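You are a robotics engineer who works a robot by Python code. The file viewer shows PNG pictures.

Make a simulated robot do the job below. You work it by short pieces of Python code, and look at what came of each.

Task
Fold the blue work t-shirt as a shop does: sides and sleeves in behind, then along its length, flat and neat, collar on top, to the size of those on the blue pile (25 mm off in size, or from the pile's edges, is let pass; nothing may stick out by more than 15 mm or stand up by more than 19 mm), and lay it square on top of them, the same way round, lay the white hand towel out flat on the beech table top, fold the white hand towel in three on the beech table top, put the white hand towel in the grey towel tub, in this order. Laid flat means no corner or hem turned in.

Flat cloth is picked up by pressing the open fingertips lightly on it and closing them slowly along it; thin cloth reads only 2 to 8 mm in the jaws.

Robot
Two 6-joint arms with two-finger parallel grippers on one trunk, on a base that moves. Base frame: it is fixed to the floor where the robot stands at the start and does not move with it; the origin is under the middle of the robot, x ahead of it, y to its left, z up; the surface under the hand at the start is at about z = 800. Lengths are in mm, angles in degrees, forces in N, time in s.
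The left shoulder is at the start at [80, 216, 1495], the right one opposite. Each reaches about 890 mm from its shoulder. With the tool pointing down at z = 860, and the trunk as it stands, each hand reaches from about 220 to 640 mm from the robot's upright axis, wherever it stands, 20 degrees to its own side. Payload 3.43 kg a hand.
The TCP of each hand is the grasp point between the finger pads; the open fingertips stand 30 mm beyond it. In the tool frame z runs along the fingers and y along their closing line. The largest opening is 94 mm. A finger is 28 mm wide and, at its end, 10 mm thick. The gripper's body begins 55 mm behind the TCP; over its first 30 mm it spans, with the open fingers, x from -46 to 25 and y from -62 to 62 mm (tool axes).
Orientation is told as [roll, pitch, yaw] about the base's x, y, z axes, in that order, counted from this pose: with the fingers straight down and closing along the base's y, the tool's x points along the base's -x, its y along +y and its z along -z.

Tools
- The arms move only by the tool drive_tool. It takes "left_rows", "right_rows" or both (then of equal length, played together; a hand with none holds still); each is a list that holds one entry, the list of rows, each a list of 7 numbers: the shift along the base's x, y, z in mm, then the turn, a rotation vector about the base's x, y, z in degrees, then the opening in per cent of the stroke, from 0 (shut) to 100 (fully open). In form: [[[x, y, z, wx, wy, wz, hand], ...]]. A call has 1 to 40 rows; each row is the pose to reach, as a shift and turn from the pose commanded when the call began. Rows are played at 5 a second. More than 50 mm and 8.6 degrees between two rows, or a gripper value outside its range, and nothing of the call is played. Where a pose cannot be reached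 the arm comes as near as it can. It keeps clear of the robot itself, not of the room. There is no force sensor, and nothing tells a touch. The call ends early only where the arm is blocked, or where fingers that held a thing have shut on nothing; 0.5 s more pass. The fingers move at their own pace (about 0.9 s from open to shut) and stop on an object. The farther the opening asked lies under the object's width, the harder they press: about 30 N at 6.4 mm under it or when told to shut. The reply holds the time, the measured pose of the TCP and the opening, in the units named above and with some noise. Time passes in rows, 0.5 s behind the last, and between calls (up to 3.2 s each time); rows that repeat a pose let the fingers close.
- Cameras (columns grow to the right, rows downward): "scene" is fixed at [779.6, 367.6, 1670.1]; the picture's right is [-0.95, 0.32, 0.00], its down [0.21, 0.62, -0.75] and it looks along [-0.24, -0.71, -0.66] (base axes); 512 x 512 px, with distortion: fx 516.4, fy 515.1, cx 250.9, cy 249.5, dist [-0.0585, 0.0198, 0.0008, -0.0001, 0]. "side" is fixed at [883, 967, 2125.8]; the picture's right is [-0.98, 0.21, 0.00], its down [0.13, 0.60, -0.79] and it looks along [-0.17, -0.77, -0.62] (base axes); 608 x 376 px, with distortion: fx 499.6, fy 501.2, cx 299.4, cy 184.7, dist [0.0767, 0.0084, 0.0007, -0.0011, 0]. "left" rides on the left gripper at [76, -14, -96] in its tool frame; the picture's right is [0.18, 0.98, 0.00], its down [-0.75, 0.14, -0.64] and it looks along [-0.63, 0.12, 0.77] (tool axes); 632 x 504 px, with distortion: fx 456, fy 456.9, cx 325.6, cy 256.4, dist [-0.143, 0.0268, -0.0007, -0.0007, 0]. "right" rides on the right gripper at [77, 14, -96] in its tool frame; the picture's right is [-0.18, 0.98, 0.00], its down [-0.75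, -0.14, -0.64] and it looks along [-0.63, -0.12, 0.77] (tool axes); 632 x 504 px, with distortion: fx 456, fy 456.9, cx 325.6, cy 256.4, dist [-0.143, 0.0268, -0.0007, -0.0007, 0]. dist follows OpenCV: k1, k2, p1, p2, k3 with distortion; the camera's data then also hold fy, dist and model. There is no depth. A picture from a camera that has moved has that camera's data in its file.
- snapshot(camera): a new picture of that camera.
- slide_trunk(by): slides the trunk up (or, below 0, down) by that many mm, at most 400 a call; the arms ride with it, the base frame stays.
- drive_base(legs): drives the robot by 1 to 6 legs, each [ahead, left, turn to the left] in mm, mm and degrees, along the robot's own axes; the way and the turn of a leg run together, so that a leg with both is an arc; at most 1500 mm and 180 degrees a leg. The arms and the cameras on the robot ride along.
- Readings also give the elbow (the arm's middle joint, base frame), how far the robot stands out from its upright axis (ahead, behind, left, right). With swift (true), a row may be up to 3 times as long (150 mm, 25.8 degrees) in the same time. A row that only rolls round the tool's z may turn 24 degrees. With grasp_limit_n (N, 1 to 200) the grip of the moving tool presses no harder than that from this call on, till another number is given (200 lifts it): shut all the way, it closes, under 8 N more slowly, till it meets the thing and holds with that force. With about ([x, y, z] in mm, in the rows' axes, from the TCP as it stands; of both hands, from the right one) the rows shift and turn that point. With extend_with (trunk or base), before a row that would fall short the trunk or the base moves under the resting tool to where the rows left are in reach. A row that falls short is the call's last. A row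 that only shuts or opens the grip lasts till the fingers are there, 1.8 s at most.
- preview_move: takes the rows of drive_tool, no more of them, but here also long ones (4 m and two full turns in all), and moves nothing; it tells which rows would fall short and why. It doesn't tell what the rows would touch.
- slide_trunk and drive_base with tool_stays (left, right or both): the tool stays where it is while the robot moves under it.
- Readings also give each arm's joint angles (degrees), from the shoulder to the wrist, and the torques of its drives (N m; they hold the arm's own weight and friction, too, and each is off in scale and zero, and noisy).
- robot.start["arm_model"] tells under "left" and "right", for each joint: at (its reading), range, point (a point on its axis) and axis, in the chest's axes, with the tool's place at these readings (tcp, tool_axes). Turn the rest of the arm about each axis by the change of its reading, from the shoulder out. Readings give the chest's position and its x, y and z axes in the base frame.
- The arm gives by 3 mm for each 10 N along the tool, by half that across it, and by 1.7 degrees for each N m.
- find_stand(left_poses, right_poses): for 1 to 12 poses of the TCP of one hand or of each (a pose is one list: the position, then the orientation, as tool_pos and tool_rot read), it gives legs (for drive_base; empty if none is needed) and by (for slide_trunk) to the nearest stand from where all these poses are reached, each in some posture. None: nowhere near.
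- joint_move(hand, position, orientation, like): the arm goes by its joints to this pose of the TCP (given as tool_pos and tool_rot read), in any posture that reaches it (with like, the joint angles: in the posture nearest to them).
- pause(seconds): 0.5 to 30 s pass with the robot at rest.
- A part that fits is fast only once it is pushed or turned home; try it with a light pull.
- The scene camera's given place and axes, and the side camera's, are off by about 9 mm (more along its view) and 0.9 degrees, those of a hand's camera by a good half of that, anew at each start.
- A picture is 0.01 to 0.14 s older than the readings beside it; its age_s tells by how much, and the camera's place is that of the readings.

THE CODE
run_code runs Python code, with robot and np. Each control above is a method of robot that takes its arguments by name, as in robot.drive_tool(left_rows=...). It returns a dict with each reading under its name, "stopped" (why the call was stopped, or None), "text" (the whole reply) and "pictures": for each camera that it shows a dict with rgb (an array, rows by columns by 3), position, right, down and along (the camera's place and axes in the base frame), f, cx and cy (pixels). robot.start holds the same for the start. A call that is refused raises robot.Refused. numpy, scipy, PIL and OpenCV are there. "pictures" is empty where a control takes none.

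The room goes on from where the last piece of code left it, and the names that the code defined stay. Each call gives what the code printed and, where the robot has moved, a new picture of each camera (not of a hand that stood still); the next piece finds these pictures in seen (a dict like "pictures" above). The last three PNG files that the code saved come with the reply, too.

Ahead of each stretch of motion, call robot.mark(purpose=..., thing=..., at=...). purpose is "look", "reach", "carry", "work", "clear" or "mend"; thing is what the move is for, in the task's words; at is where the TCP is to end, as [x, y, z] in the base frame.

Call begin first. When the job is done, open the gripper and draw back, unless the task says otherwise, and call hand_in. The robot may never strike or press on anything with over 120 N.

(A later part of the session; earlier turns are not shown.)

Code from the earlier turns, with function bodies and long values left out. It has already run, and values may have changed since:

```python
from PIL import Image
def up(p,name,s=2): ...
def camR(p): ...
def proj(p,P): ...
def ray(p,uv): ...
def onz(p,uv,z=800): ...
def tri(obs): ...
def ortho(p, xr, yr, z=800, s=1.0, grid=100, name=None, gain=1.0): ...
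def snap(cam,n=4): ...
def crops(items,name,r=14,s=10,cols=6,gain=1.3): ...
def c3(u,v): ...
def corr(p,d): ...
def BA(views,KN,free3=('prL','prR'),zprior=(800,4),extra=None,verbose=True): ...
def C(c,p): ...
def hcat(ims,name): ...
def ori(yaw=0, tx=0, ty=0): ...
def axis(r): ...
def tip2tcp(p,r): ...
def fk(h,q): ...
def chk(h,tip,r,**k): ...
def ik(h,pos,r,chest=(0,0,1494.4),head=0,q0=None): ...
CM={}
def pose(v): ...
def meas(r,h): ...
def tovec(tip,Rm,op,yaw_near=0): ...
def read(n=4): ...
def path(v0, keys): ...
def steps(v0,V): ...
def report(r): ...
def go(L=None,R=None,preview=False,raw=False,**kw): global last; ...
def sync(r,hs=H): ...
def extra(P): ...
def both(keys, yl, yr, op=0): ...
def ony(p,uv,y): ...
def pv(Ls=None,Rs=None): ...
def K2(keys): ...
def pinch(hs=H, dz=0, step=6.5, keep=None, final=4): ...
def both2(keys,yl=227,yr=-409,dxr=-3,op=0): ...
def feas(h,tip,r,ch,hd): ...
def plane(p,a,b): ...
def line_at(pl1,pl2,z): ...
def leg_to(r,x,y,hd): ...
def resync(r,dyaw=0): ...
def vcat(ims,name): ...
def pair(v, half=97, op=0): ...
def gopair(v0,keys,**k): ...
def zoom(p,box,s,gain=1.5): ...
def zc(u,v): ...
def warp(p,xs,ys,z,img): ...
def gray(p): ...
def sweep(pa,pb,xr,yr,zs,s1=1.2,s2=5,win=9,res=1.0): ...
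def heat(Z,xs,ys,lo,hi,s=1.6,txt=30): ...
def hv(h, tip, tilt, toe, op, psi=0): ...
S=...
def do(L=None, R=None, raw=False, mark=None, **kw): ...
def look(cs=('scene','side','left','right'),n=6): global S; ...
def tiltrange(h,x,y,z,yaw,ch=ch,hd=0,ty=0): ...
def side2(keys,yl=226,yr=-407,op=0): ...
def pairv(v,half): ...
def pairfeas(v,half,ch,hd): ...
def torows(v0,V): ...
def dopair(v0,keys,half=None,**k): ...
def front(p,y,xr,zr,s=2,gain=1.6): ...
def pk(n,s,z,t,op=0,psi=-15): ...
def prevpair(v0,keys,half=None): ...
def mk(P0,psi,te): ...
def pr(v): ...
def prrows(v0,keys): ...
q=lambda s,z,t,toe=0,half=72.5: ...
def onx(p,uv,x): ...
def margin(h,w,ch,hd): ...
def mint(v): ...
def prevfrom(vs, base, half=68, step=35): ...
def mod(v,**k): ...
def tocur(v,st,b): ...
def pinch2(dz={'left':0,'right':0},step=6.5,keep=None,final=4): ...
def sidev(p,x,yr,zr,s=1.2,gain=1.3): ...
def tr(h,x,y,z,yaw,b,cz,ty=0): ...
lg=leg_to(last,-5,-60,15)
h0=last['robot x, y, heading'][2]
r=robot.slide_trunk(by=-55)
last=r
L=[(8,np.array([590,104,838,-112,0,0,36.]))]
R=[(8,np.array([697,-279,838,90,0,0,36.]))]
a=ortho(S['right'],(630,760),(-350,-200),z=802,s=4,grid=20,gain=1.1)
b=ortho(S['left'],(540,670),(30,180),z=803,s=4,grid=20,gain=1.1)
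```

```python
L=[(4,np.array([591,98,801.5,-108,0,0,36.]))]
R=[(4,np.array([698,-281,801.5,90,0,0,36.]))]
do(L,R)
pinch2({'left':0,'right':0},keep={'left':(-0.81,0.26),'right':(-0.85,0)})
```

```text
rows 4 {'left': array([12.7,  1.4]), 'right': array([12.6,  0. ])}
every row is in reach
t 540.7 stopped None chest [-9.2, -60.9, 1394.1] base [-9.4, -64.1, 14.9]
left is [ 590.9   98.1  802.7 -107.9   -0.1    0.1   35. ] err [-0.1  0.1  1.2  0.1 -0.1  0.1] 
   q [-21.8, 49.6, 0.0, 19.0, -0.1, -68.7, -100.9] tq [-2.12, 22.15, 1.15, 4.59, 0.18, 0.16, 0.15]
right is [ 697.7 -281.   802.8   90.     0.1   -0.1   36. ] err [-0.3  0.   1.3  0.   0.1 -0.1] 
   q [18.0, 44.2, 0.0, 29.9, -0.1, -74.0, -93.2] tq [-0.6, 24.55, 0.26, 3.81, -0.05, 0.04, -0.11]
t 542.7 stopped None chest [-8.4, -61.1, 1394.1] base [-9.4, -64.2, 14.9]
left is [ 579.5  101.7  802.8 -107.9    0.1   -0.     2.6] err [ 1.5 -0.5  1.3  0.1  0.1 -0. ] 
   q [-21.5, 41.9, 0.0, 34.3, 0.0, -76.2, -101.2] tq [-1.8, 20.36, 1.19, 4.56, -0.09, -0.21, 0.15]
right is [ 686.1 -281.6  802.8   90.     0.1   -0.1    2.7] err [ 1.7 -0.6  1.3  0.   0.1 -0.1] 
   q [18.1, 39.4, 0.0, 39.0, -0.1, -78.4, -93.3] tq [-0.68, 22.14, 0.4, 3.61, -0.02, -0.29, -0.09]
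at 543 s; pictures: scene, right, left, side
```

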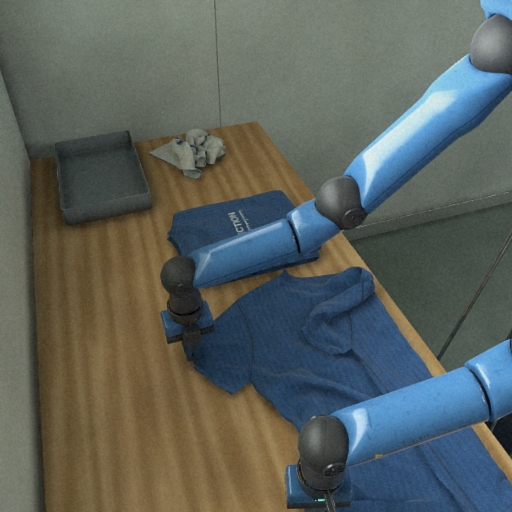

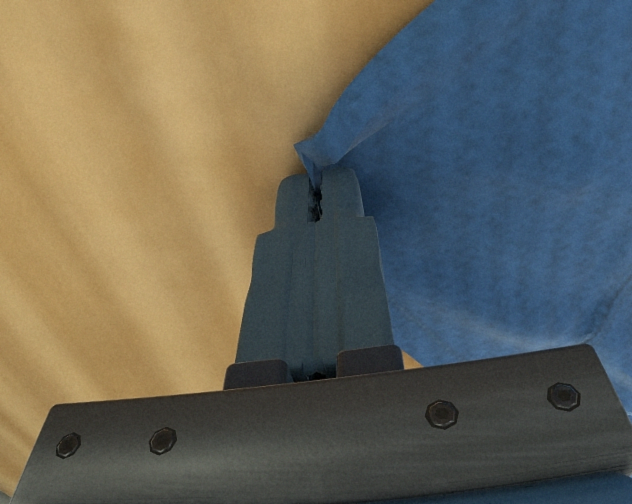

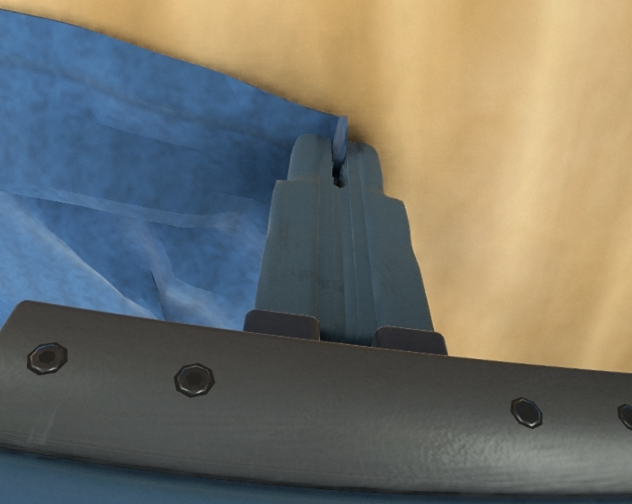

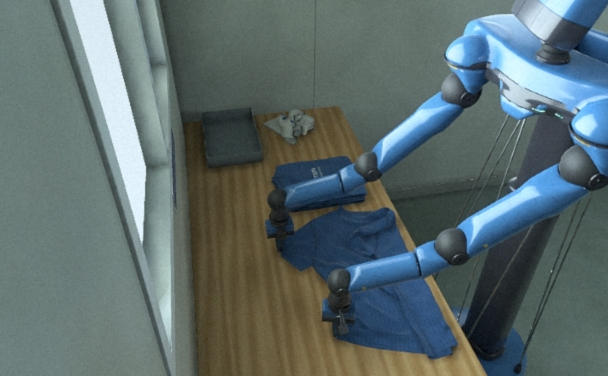

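```python
L=[(2,mod(CM['left'],z=822,dy=6)),(7,np.array([551,205,836,-90,0,0,0.]))]
R=[(3,mod(CM['right'],z=826,dx=-1)),(7,np.array([680,-281,836,90,0,0,0.]))]
do(L,R,mark=('work','blue work t-shirt (far side and sleeve)',[243,-281,815]))
look()
a=ortho(S['scene'],(150,850),(-600,400),z=802,s=1.0,name='a.png',gain=1.3)
b=ortho(S['side'],(150,850),(-600,400),z=802,s=1.0,name='b.png',gain=1.3)
```

```text
rows 7 {'left': array([28.8,  5.3]), 'right': array([10.9,  0. ])}
every row is in reach
t 544.6 stopped None chest [-7.3, -61.3, 1394.0] base [-9.4, -64.2, 14.9]
left is [551.1 204.8 834.9 -90.1   0.    0.1   2.6] err [ 0.1 -0.2 -1.1 -0.1  0.   0.1] 
   q [-11.0, 31.3, 0.0, 59.4, -0.1, -90.6, -94.0] tq [-1.35, 21.79, 1.18, 6.69, -0.13, -0.09, 0.09]
right is [ 680.5 -281.6  835.3   90.    -0.2   -0.1    2.7] err [ 0.5 -0.6 -0.7 -0.  -0.2 -0.1] 
   q [18.2, 35.7, 0.0, 51.9, -0.1, -87.7, -93.3] tq [-0.53, 24.29, 0.34, 5.87, -0.04, -0.11, -0.03]
at 545 s; pictures: scene, right, left, side, a.png, b.png
```

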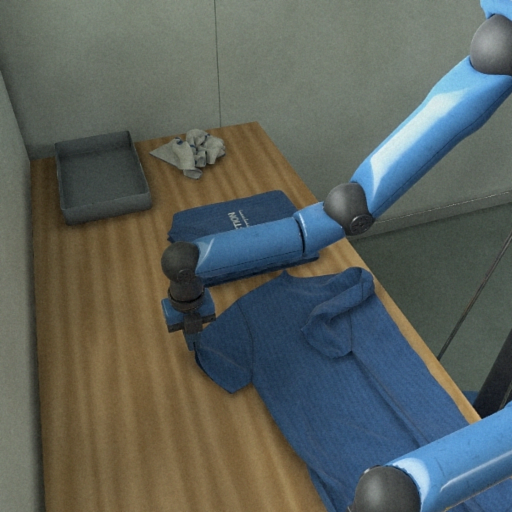

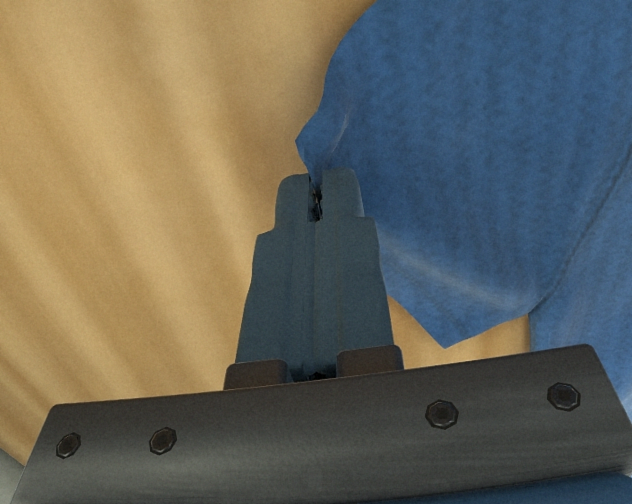

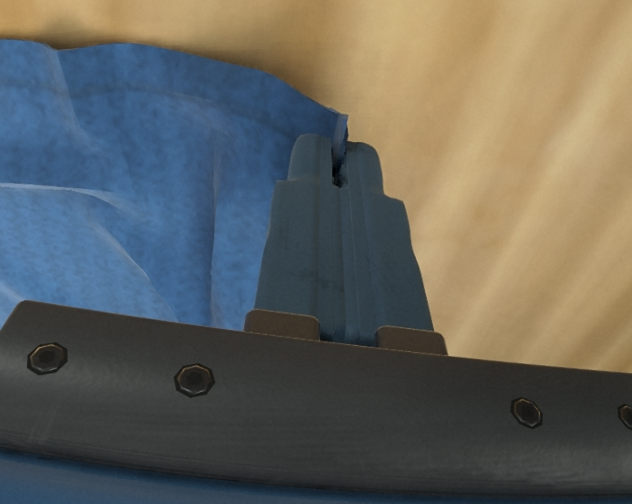

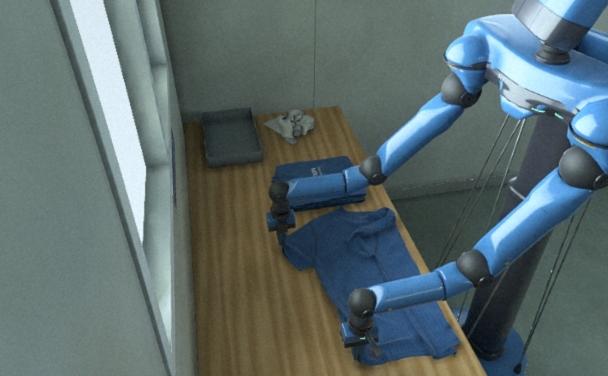

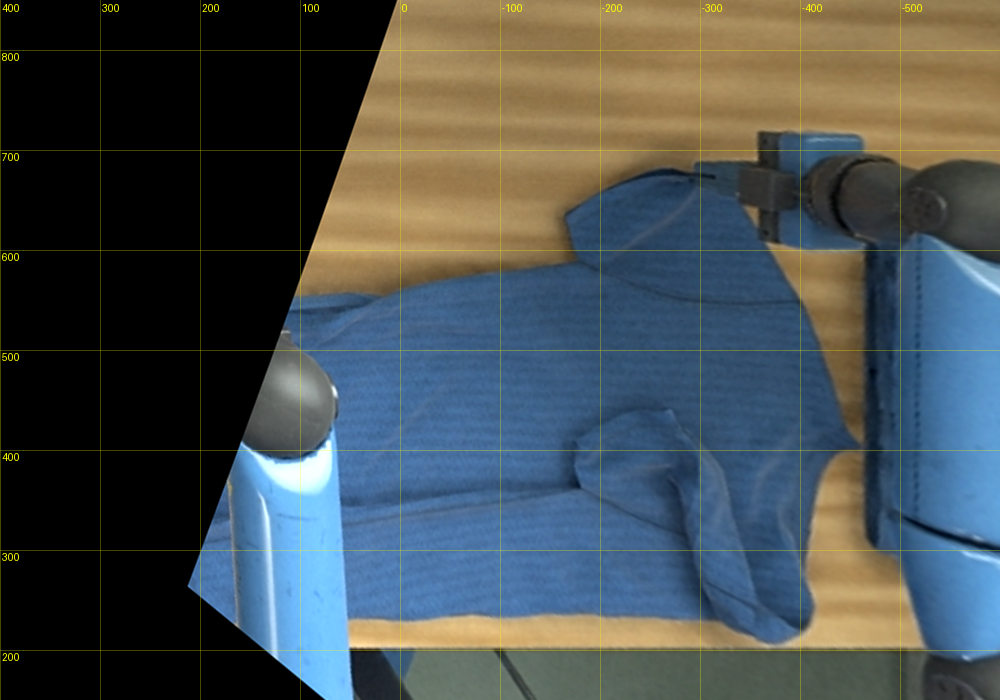

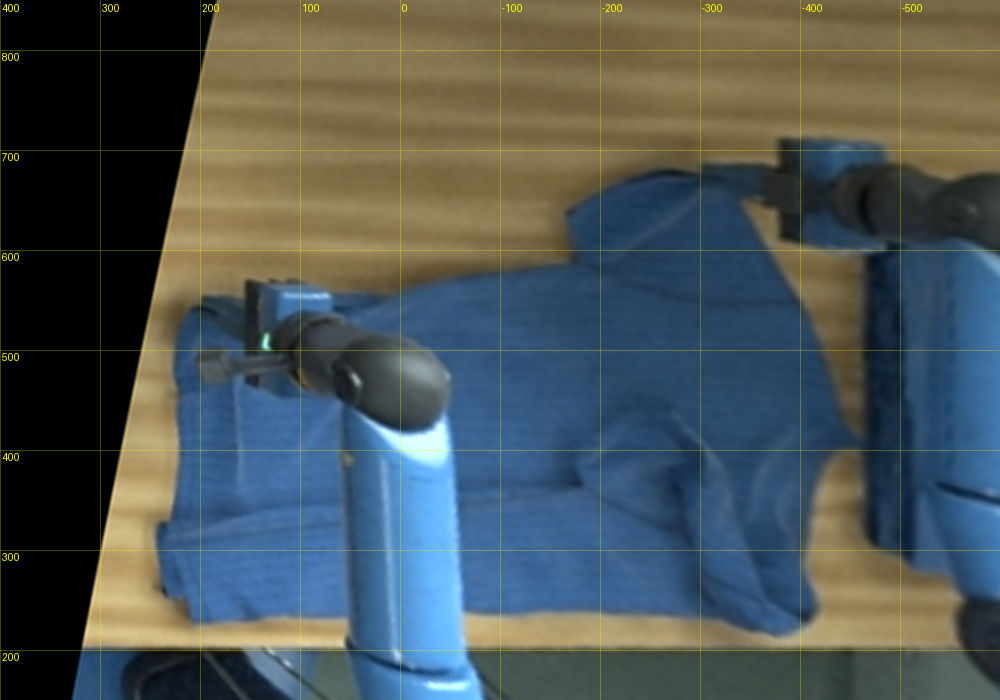

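```python
def arc(tR,tL):
    R=[(5,np.array([600,-281,935,90,10,0,0.])),(10,np.array([470,-281,975,90,24,0,0.])),(15,np.array([340,-281,925,90,max(15,tR),0,0.])),(20,np.array([254,-281,832,90,tR,0,0.]))]
    L=[(5,np.array([522,205,865,-90,6,0,0.])),(10,np.array([470,205,878,-90,14,0,0.])),(15,np.array([418,205,862,-90,22,0,0.])),(20,np.array([382,205,820,-90,tL,0,0.]))]
    return L,R
for t in (0,10,20):
    L,R=arc(t,28); go(L,R,preview=True)
```

```text
rows 20 {'left': array([15.2,  1.7]), 'right': array([34.1,  3.9])}
right hand would fall short: row 13, 14, 15, 16, 17, 18, 19, 20 (row 13: the arm would meet the robot's body; short by 8.0 mm and 1.0 degrees; no clear posture reaches the last pose from here; it does with the base -100.0 mm ahead and 0.0 to the left; it does with the tool turned by [-11.0, -11.0, 0.0] degrees about the base axes; with extend_with the robot looks for a place from which the rows are in reach)
rows 20 {'left': array([15.2,  1.7]), 'right': array([34.1,  3.7])}
right hand would fall short: row 13, 14, 15, 16, 17, 18, 19, 20 (row 13: the arm would meet the robot's body; short by 5.0 mm and 0.0 degrees; no clear posture reaches the last pose from here; it does with the base -100.0 mm ahead and 0.0 to the left; it does with the tool turned by [-10.0, -11.0, -2.0] degrees about the base axes; with extend_with the robot looks for a place from which the rows are in reach)
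rows 20 {'left': array([15.2,  1.7]), 'right': array([34.1,  3.7])}
right hand would fall short: row 13, 14, 15, 16, 17, 18, 19, 20 (row 13: the arm would meet the robot's body; short by 15.0 mm and 1.0 degrees; no clear posture reaches the last pose from here; it does with the base -71.0 mm ahead and -71.0 to the left; it does with the tool turned by [0.0, -15.0, 0.0] degrees about the base axes; with extend_with the robot looks for a place from which the rows are in reach)
at 545 s; pictures: scene, side
```

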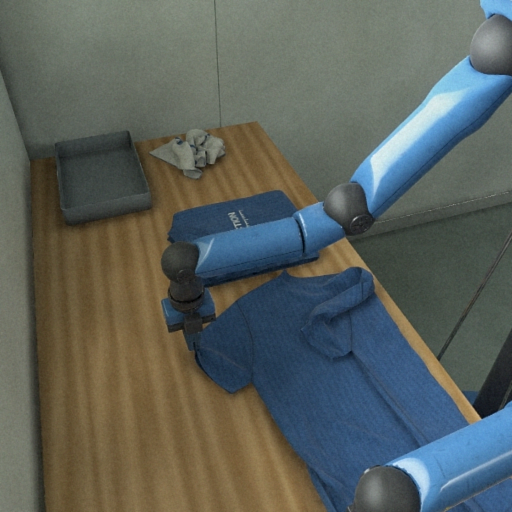

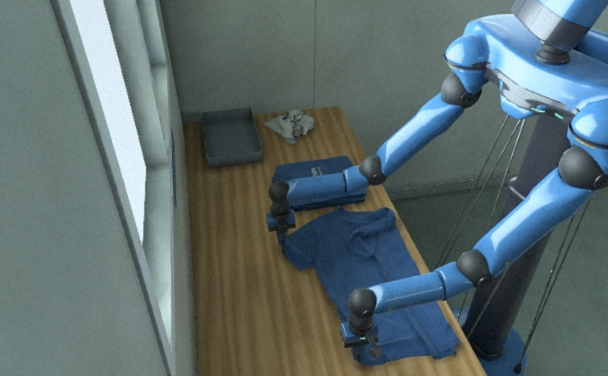

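```python
R=[(5,np.array([600,-281,935,90,10,0,0.])),(10,np.array([475,-281,975,90,24,0,0.]))]
L=[(5,np.array([522,205,865,-90,6,0,0.])),(10,np.array([472,205,878,-90,14,0,0.]))]
r=do(L,R)
if r is not None:
    lg=leg_to(last,-125,-98,0); print(lg)
    r=robot.drive_base(legs=[lg],tool_stays='both'); print(r['stopped']); last=r; report(r)
```

```text
rows 10 {'left': array([14.5,  2.1]), 'right': array([35.9,  3.7])}
every row is in reach
t 547.5 stopped None chest [-7.3, -61.0, 1394.0] base [-9.4, -64.1, 14.9]
left is [472.  204.9 876.5 -89.9  14.    0.1   2.6] err [-0.  -0.1 -1.5  0.1 -0.   0.1] 
   q [-9.7, 8.3, 0.0, 99.9, 1.1, -94.2, -94.9] tq [-1.91, 14.51, 1.08, 7.1, -0.06, 0.26, 0.15]
right is [ 475.1 -281.5  974.3   90.    24.    -0.     2.7] err [ 0.1 -0.5 -0.7 -0.  -0.  -0. ] 
   q [22.2, -9.2, 0.0, 135.6, 3.1, -102.5, -96.0] tq [-0.88, 8.32, 0.14, 5.2, 0.02, 0.36, -0.07]
[-119.35569663847996, -18.67761030985837, -14.9]
None
t 550.9 stopped None chest [-122.7, -94.9, 1394.0] base [-123.8, -95.7, 0.1]
left is [472.3 205.1 876.5 -90.   14.    0.1   2.6] err [ 0.3  0.1 -1.5 -0.   0.   0.1] 
   q [10.4, 18.4, 0.0, 86.1, 2.4, -90.6, -100.0] tq [-1.52, 17.64, 1.2, 7.02, 0.04, 0.18, 0.1]
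right is [ 475.9 -280.9  973.3   90.2   23.7   -0.     2.7] err [ 0.9  0.1 -1.7  0.2 -0.3 -0. ] 
   q [-4.0, 15.9, 0.0, 105.4, -1.6, -97.6, -86.8] tq [-0.02, 17.7, 0.2, 5.54, 0.04, 0.49, -0.15]
at 551 s; pictures: scene, right, left, side
```

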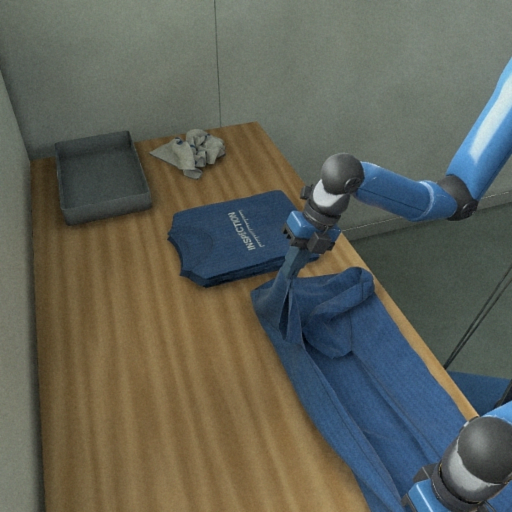

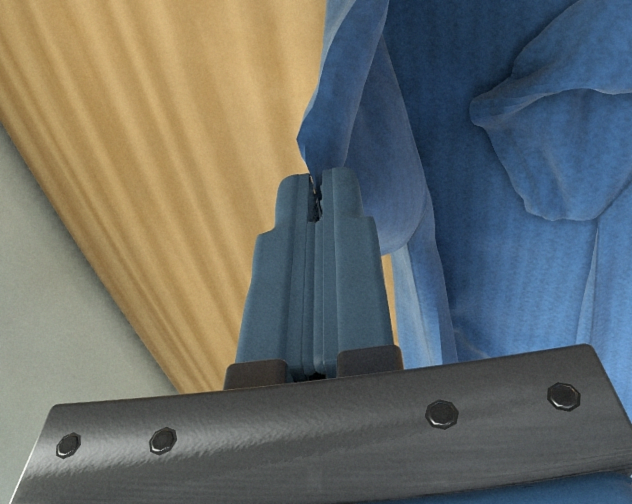

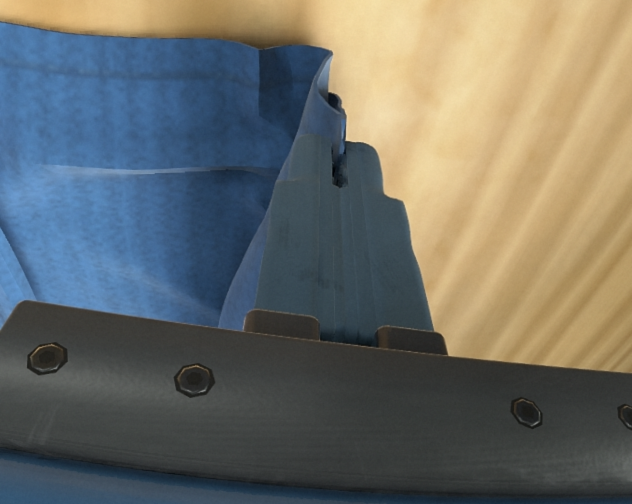

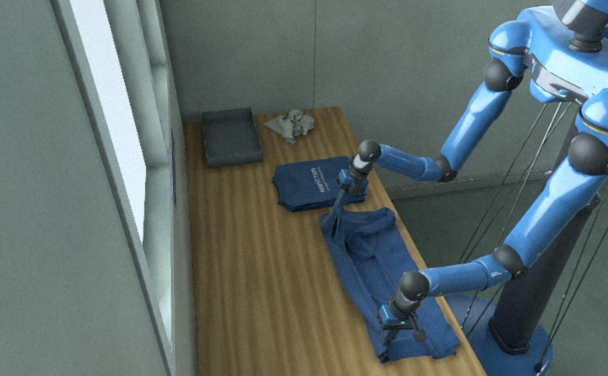

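```python
ok=None
for tR in (22,15,8,0):
    R=[(6,np.array([340,-281,925,90,max(20,tR),0,0.])),(11,np.array([256,-281,836,90,tR,0,0.]))]
    L=[(6,np.array([418,205,862,-90,22,0,0.])),(11,np.array([382,205,820,-90,28,0,0.]))]
    if 'every row' in go(L,R,preview=True)['text']: ok=tR; break
print(ok)
if ok is not None:
    do(L,R)
    look()
    a=ortho(S['scene'],(150,650),(-550,300),z=812,s=1.4,name='a.png',gain=1.4)
    b=ortho(S['side'],(150,650),(-550,300),z=812,s=1.4,name='b.png',gain=1.4)
```

```text
rows 11 {'left': array([15.1,  1.8]), 'right': array([32.1,  0.5])}
every row is in reach
22
rows 11 {'left': array([15.1,  1.8]), 'right': array([32.1,  0.5])}
every row is in reach
t 554.0 stopped None chest [-123.6, -95.2, 1394.0] base [-123.9, -95.7, 0.1]
left is [382.  205.2 819.  -89.6  28.    0.2   2.6] err [-0.   0.2 -1.   0.4 -0.   0.2] 
   q [14.9, -4.8, 0.0, 100.9, 7.2, -69.0, -105.5] tq [-2.01, 10.64, 1.2, 7.52, 0.08, 0.36, 0.13]
right is [ 255.9 -280.9  834.3   90.1   22.     0.1    2.7] err [-0.1  0.1 -1.7  0.1 -0.   0.1] 
   q [-7.9, -22.8, 0.0, 120.6, -3.0, -76.0, -82.0] tq [-0.59, 2.61, 0.3, 5.86, -0.09, 0.4, -0.1]
at 554 s; pictures: scene, right, left, side, a.png, b.png
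```

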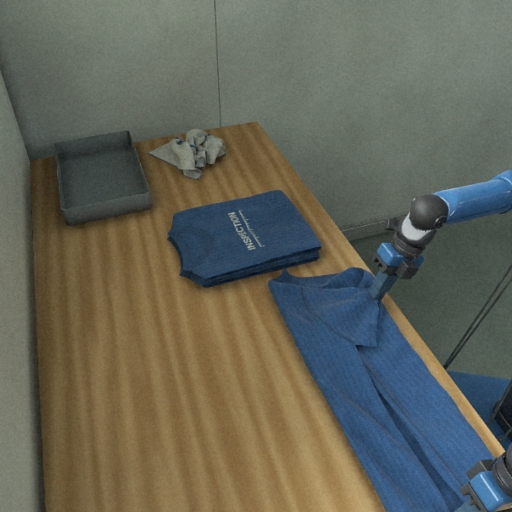

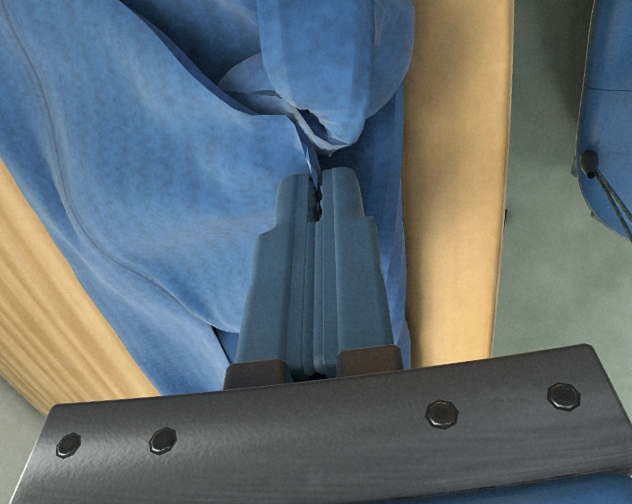

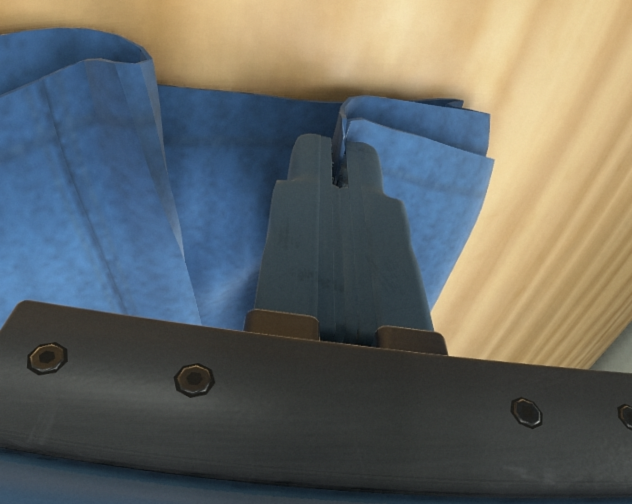

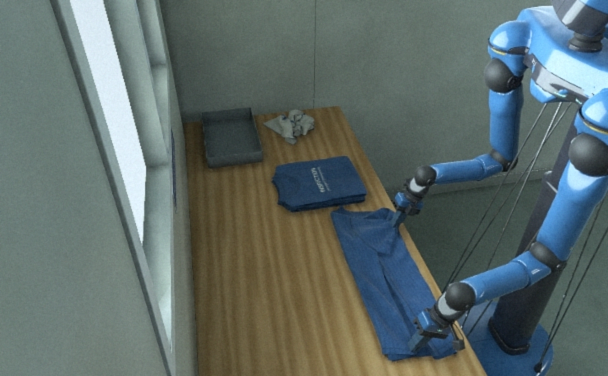

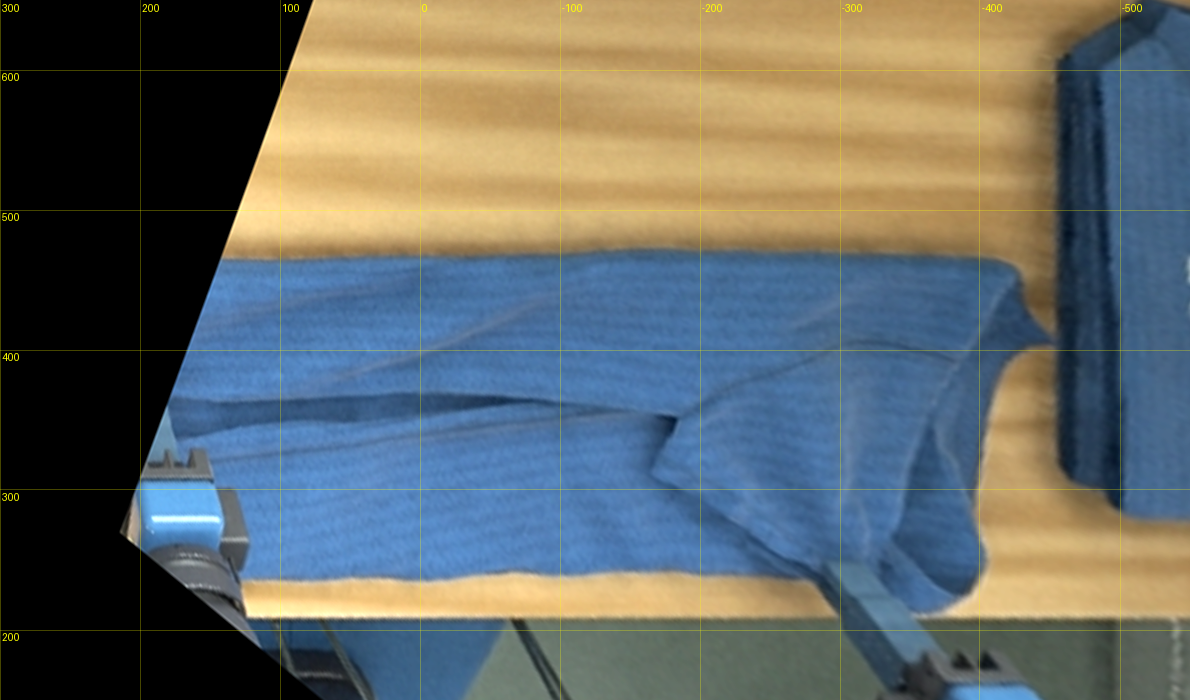

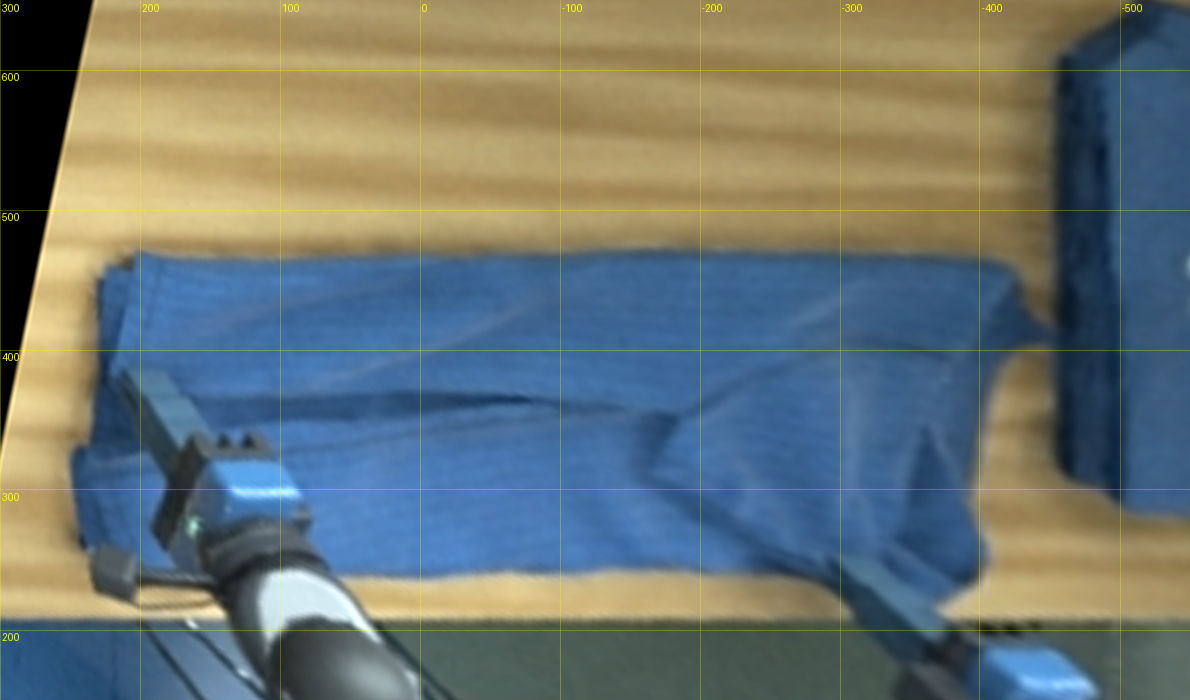

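```python
cl,cr=CM['left'].copy(),CM['right'].copy()
L=[(3,mod(cl,dx=-12,dz=5,op=30)),(6,mod(cl,dx=-16,z=868,op=36,tx=20)),(14,np.array([456,190,850,-90,0,0,36.]))]
R=[(3,mod(cr,dx=-12,dz=4,op=30)),(6,mod(cr,dx=-10,z=880,op=36,tx=18)),(11,np.array([415,-380,878,90,5,0,36.])),(14,np.array([456,-402,850,90,0,0,36.]))]
do(L,R,mark=('reach','blue work t-shirt (ends of the far fold)',[456,-402,832]))
look()
a=ortho(S['right'],(360,520),(-480,-320),z=808,s=4,grid=20,gain=1.3)
b=ortho(S['left'],(360,520),(100,260),z=808,s=4,grid=20,gain=1.1)
hcat([b,a],'a.png')
b=ortho(S['side'],(150,650),(-550,300),z=812,s=1.4,name='b.png',gain=1.4)
```

```text
steps too long right 53.9 3.0
at 554 s; pictures: a.png, b.png
```

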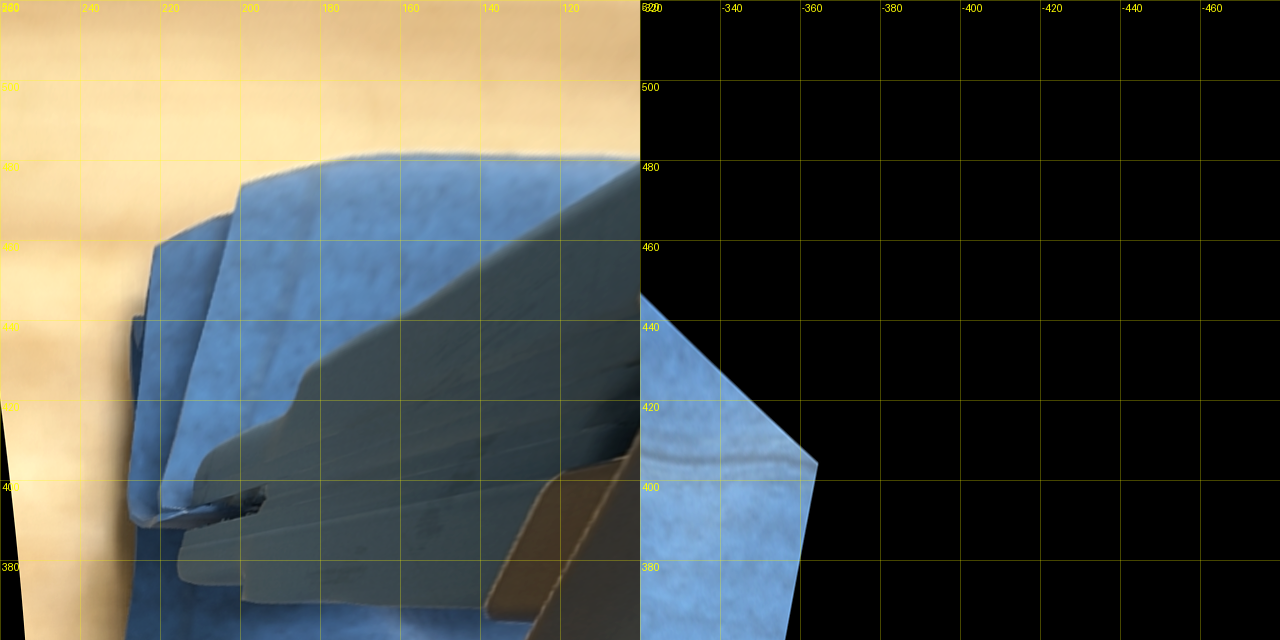

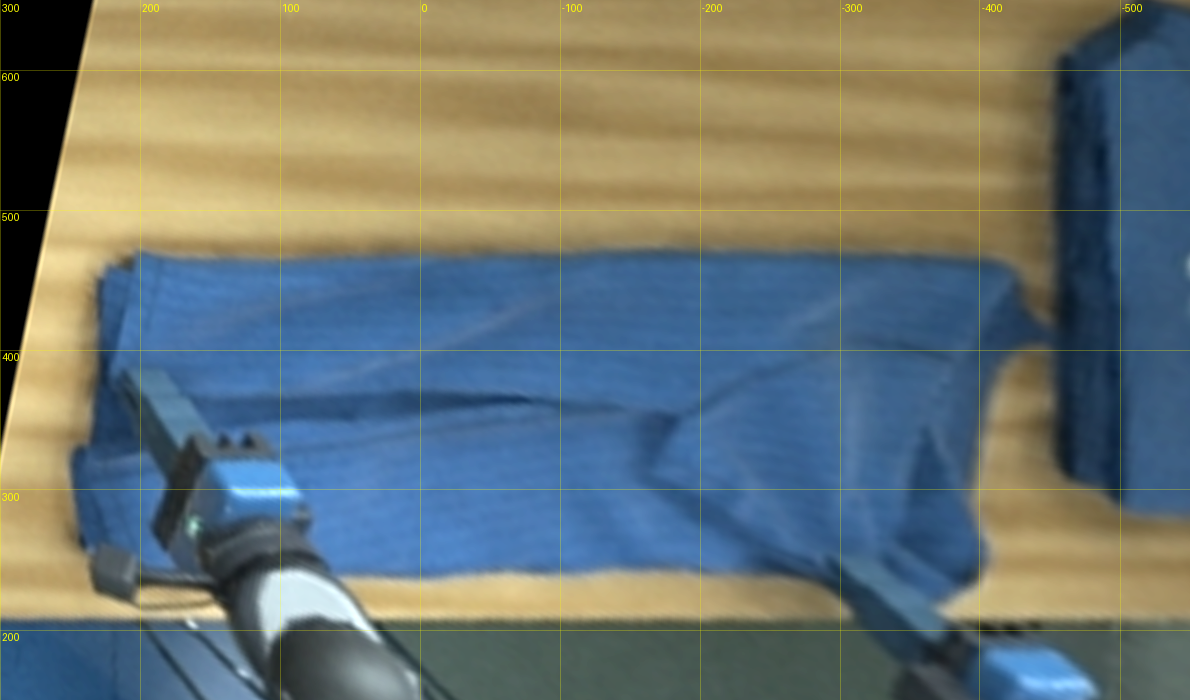

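```python
L=[(3,mod(cl,dx=-12,dz=5,op=30)),(6,mod(cl,dx=-16,z=868,op=36,tx=20)),(15,np.array([456,192,850,-90,0,0,36.]))]
R=[(3,mod(cr,dx=-12,dz=4,op=30)),(6,mod(cr,dx=-10,z=880,op=36,tx=18)),(12,np.array([415,-380,878,90,5,0,36.])),(15,np.array([456,-402,850,90,0,0,36.]))]
do(L,R,mark=('reach','blue work t-shirt (ends of the far fold)',[456,-402,832]))
look()
a=ortho(S['right'],(360,520),(-480,-320),z=808,s=4,grid=20,gain=1.3)
b=ortho(S['left'],(360,520),(100,260),z=808,s=4,grid=20,gain=1.1)
hcat([b,a],'a.png')
b=ortho(S['side'],(150,650),(-550,300),z=812,s=1.4,name='b.png',gain=1.4)
```

```text
rows 15 {'left': array([20.8,  3.3]), 'right': array([45.1,  2.4])}
every row is in reach
t 557.5 stopped None chest [-123.4, -95.2, 1394.0] base [-123.9, -95.7, 0.1]
left is [456.1 192.2 848.5 -90.    0.    0.   35.9] err [ 0.1  0.2 -1.5  0.  -0.   0. ] 
   q [8.2, 24.7, 0.0, 72.6, 0.0, -97.2, -98.1] tq [-1.64, 18.88, 1.1, 7.01, 0.05, -0.02, 0.1]
right is [ 455.9 -402.2  849.4   90.4   -0.4   -0.1   36.6] err [-0.1 -0.2 -0.6  0.4 -0.4 -0.1] 
   q [10.3, 25.5, 0.0, 71.4, -0.2, -97.3, -100.7] tq [-0.59, 21.04, 0.21, 5.77, -0.09, -0.03, -0.06]
at 557 s; pictures: scene, right, left, side, a.png, b.png
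```

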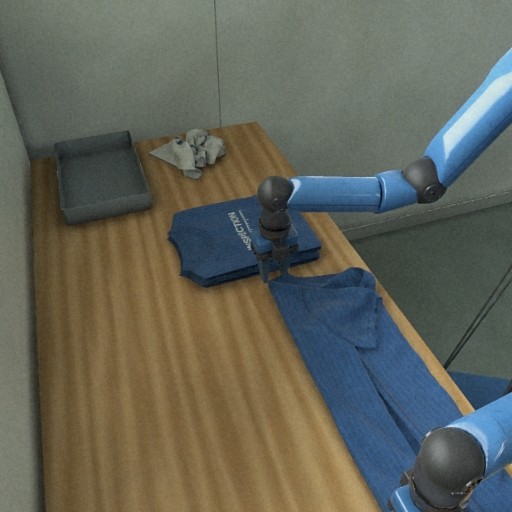

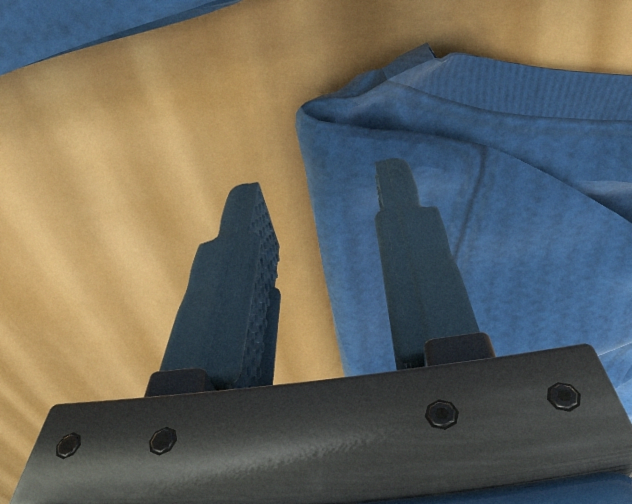

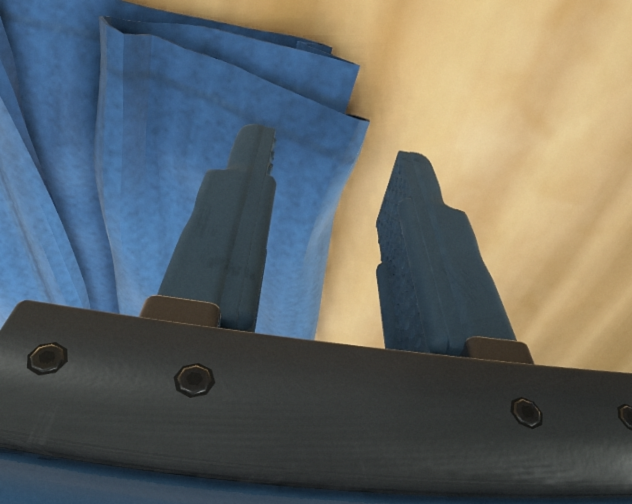

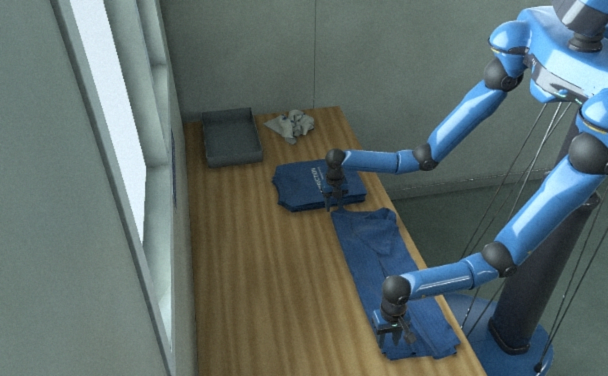

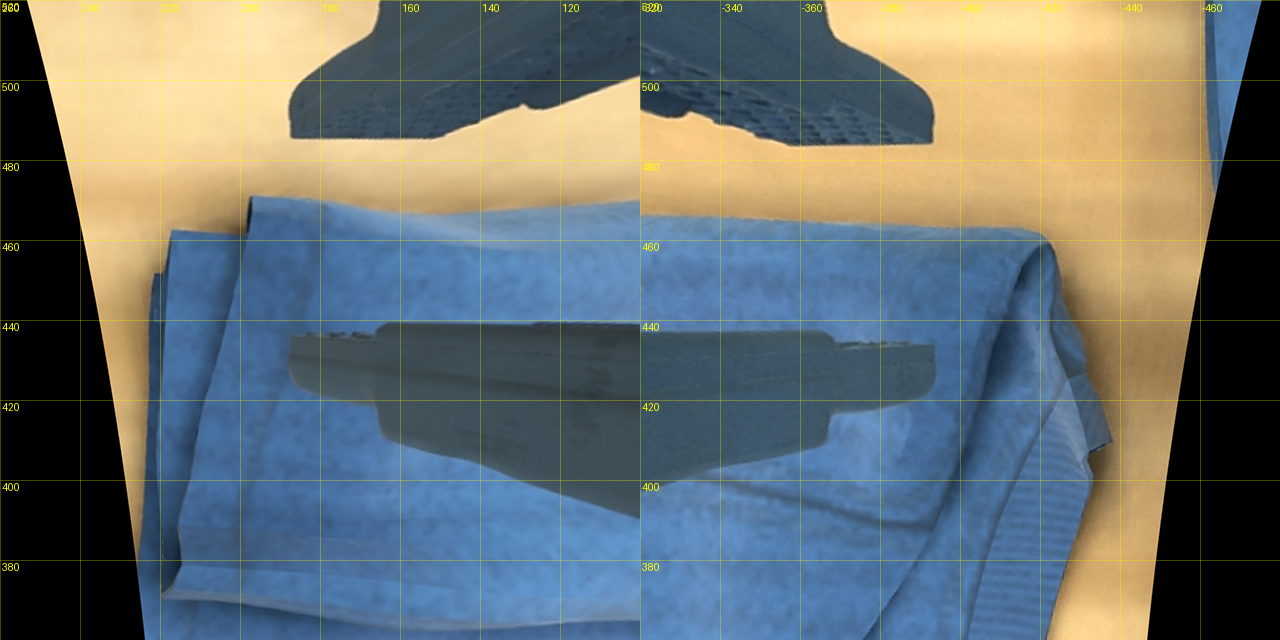

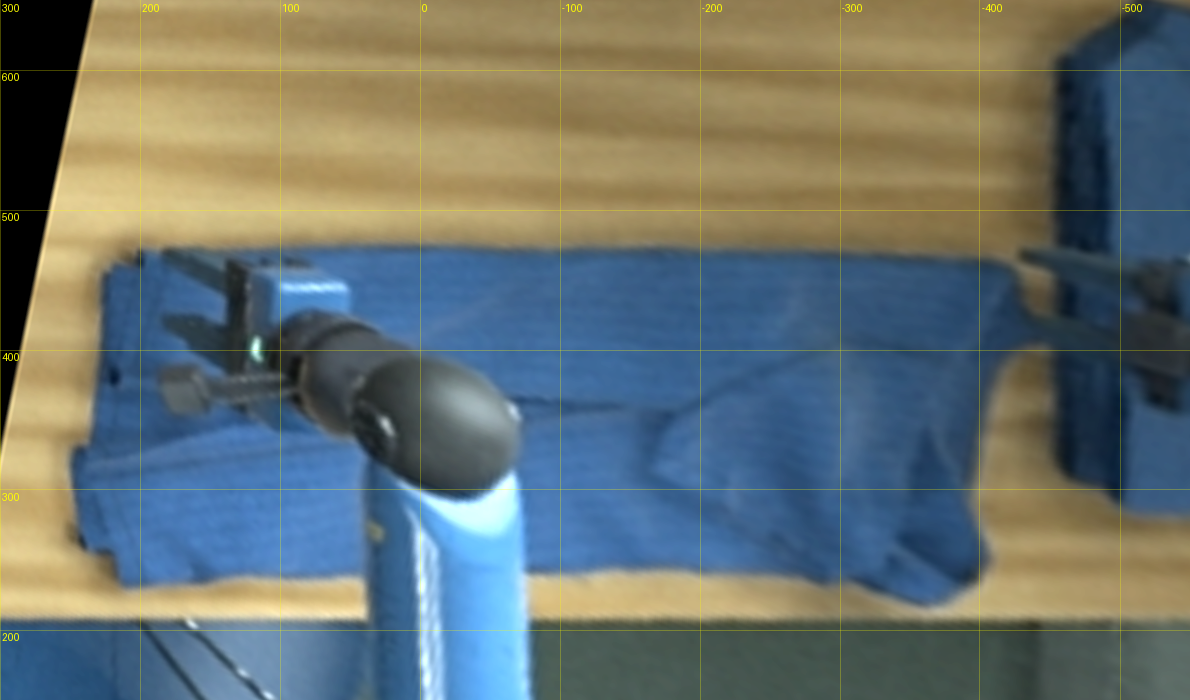

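```python
L=[(4,np.array([457,188,801.5,-90,0,0,36.]))]
R=[(4,np.array([454,-404,801.5,90,0,0,36.]))]
do(L,R)
pinch2({'left':0,'right':0},keep={'left':(-0.85,0),'right':(-0.85,0)})
```

```text
rows 4 {'left': array([16.7,  0. ]), 'right': array([16.7,  0. ])}
every row is in reach
t 558.6 stopped None chest [-126.4, -94.9, 1394.4] base [-123.9, -95.6, 0.1]
left is [456.9 188.2 805.2 -90.    0.2   0.   35.9] err [-0.1  0.2  3.7  0.   0.2  0. ] 
   q [7.6, 25.6, 0.0, 63.1, 0.0, -88.6, -97.6] tq [-2.41, 15.49, 1.04, 3.78, 0.18, -0.01, 0.17]
right is [ 453.9 -403.7  804.2   90.3   -0.3   -0.    36.2] err [-0.1  0.3  2.7  0.3 -0.3 -0. ] 
   q [10.5, 26.2, 0.0, 62.0, -0.1, -88.5, -100.9] tq [-0.58, 17.69, 0.22, 3.29, -0.22, -0.11, -0.05]
t 561.1 stopped None chest [-125.1, -95.3, 1394.1] base [-123.8, -95.7, 0.1]
left is [445.7 188.  805.4 -90.1   0.6  -0.    7. ] err [ 2.3 -0.   3.9 -0.1  0.6 -0. ] 
   q [7.9, 22.8, 0.0, 67.6, 0.1, -89.9, -98.0] tq [-1.41, 12.33, 1.18, 2.68, -0.16, -0.58, 0.09]
right is [ 441.8 -404.7  804.2   90.3    0.2    0.2    4.2] err [ 1.4 -0.7  2.7  0.3  0.2  0.2] 
   q [11.0, 23.3, 0.0, 66.7, 0.2, -89.8, -101.4] tq [-0.36, 14.0, 0.47, 2.68, -0.11, -0.25, -0.08]
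at 561 s; pictures: scene, right, left, side
```

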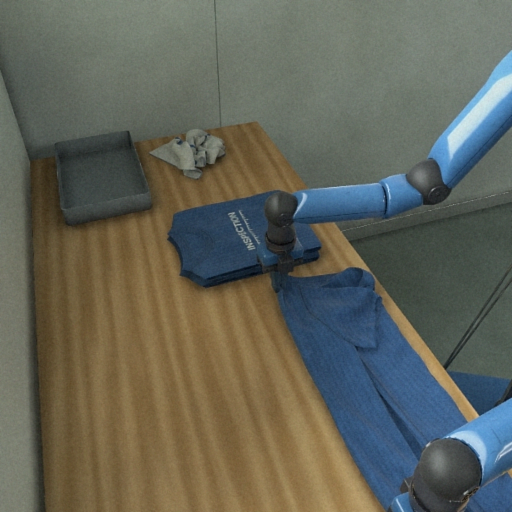

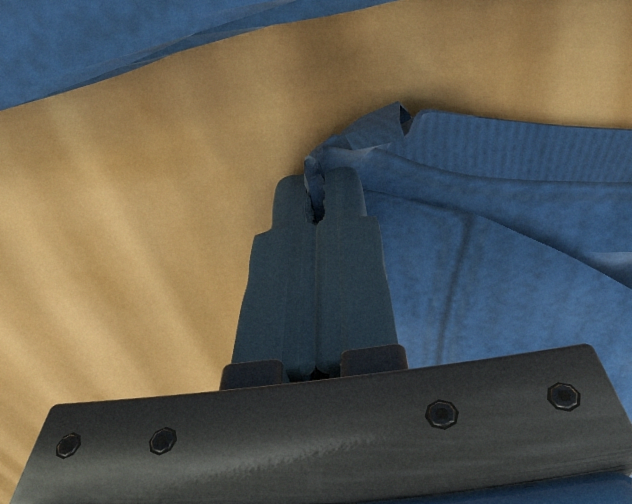

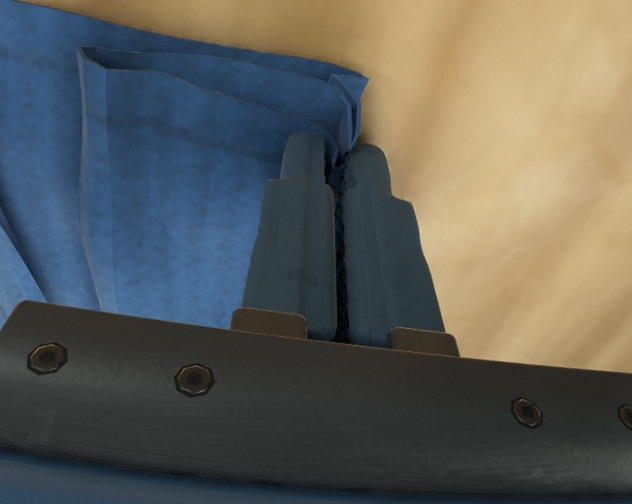

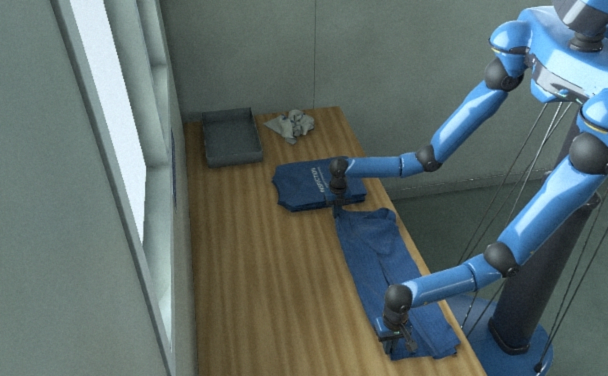

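```python
L=[(4,np.array([442,203,860,-90,4,0,0.])),(12,np.array([438,232,1080,-90,40,0,0.])),(21,np.array([436,240,1345,-90,66,0,0.]))]
R=[(4,np.array([440,-397,860,90,4,0,0.])),(12,np.array([438,-376,1080,90,40,0,0.])),(21,np.array([436,-370,1345,90,66,0,0.]))]
r=do(L,R,mark=('work','blue work t-shirt (hang it by the far fold)',[436,-370,1345]))
if r is not None:
    look(); hcat([zoom(S['scene'],(100,60,512,512),2,1.4)],'a.png'); hcat([zoom(S['side'],(250,60,608,376),3,1.4)],'b.png')
```

```text
rows 21 {'left': array([37.5,  5.5]), 'right': array([37.5,  5.5])}
every row is in reach
t 565.8 stopped None chest [-123.2, -95.2, 1394.0] base [-123.9, -95.7, 0.1]
left is [ 436.4  239.8 1344.2  -90.    65.9    0.2    2.6] err [ 0.4 -0.2 -0.8  0.  -0.1  0.2] 
   q [24.1, 36.4, 0.0, 142.0, 23.7, -112.6, -90.9] tq [-1.45, 17.72, 1.06, 1.96, -0.08, 1.15, 0.08]
right is [ 437.6 -370.1 1342.5   90.3   66.     0.1    4.1] err [ 1.6 -0.1 -2.5  0.3  0.   0.1] 
   q [12.7, 35.5, 0.0, 145.4, 12.8, -114.9, -90.0] tq [-0.67, 19.22, 0.26, 1.39, -0.25, 1.21, -0.16]
at 567 s; pictures: scene, right, left, side, a.png, b.png
```

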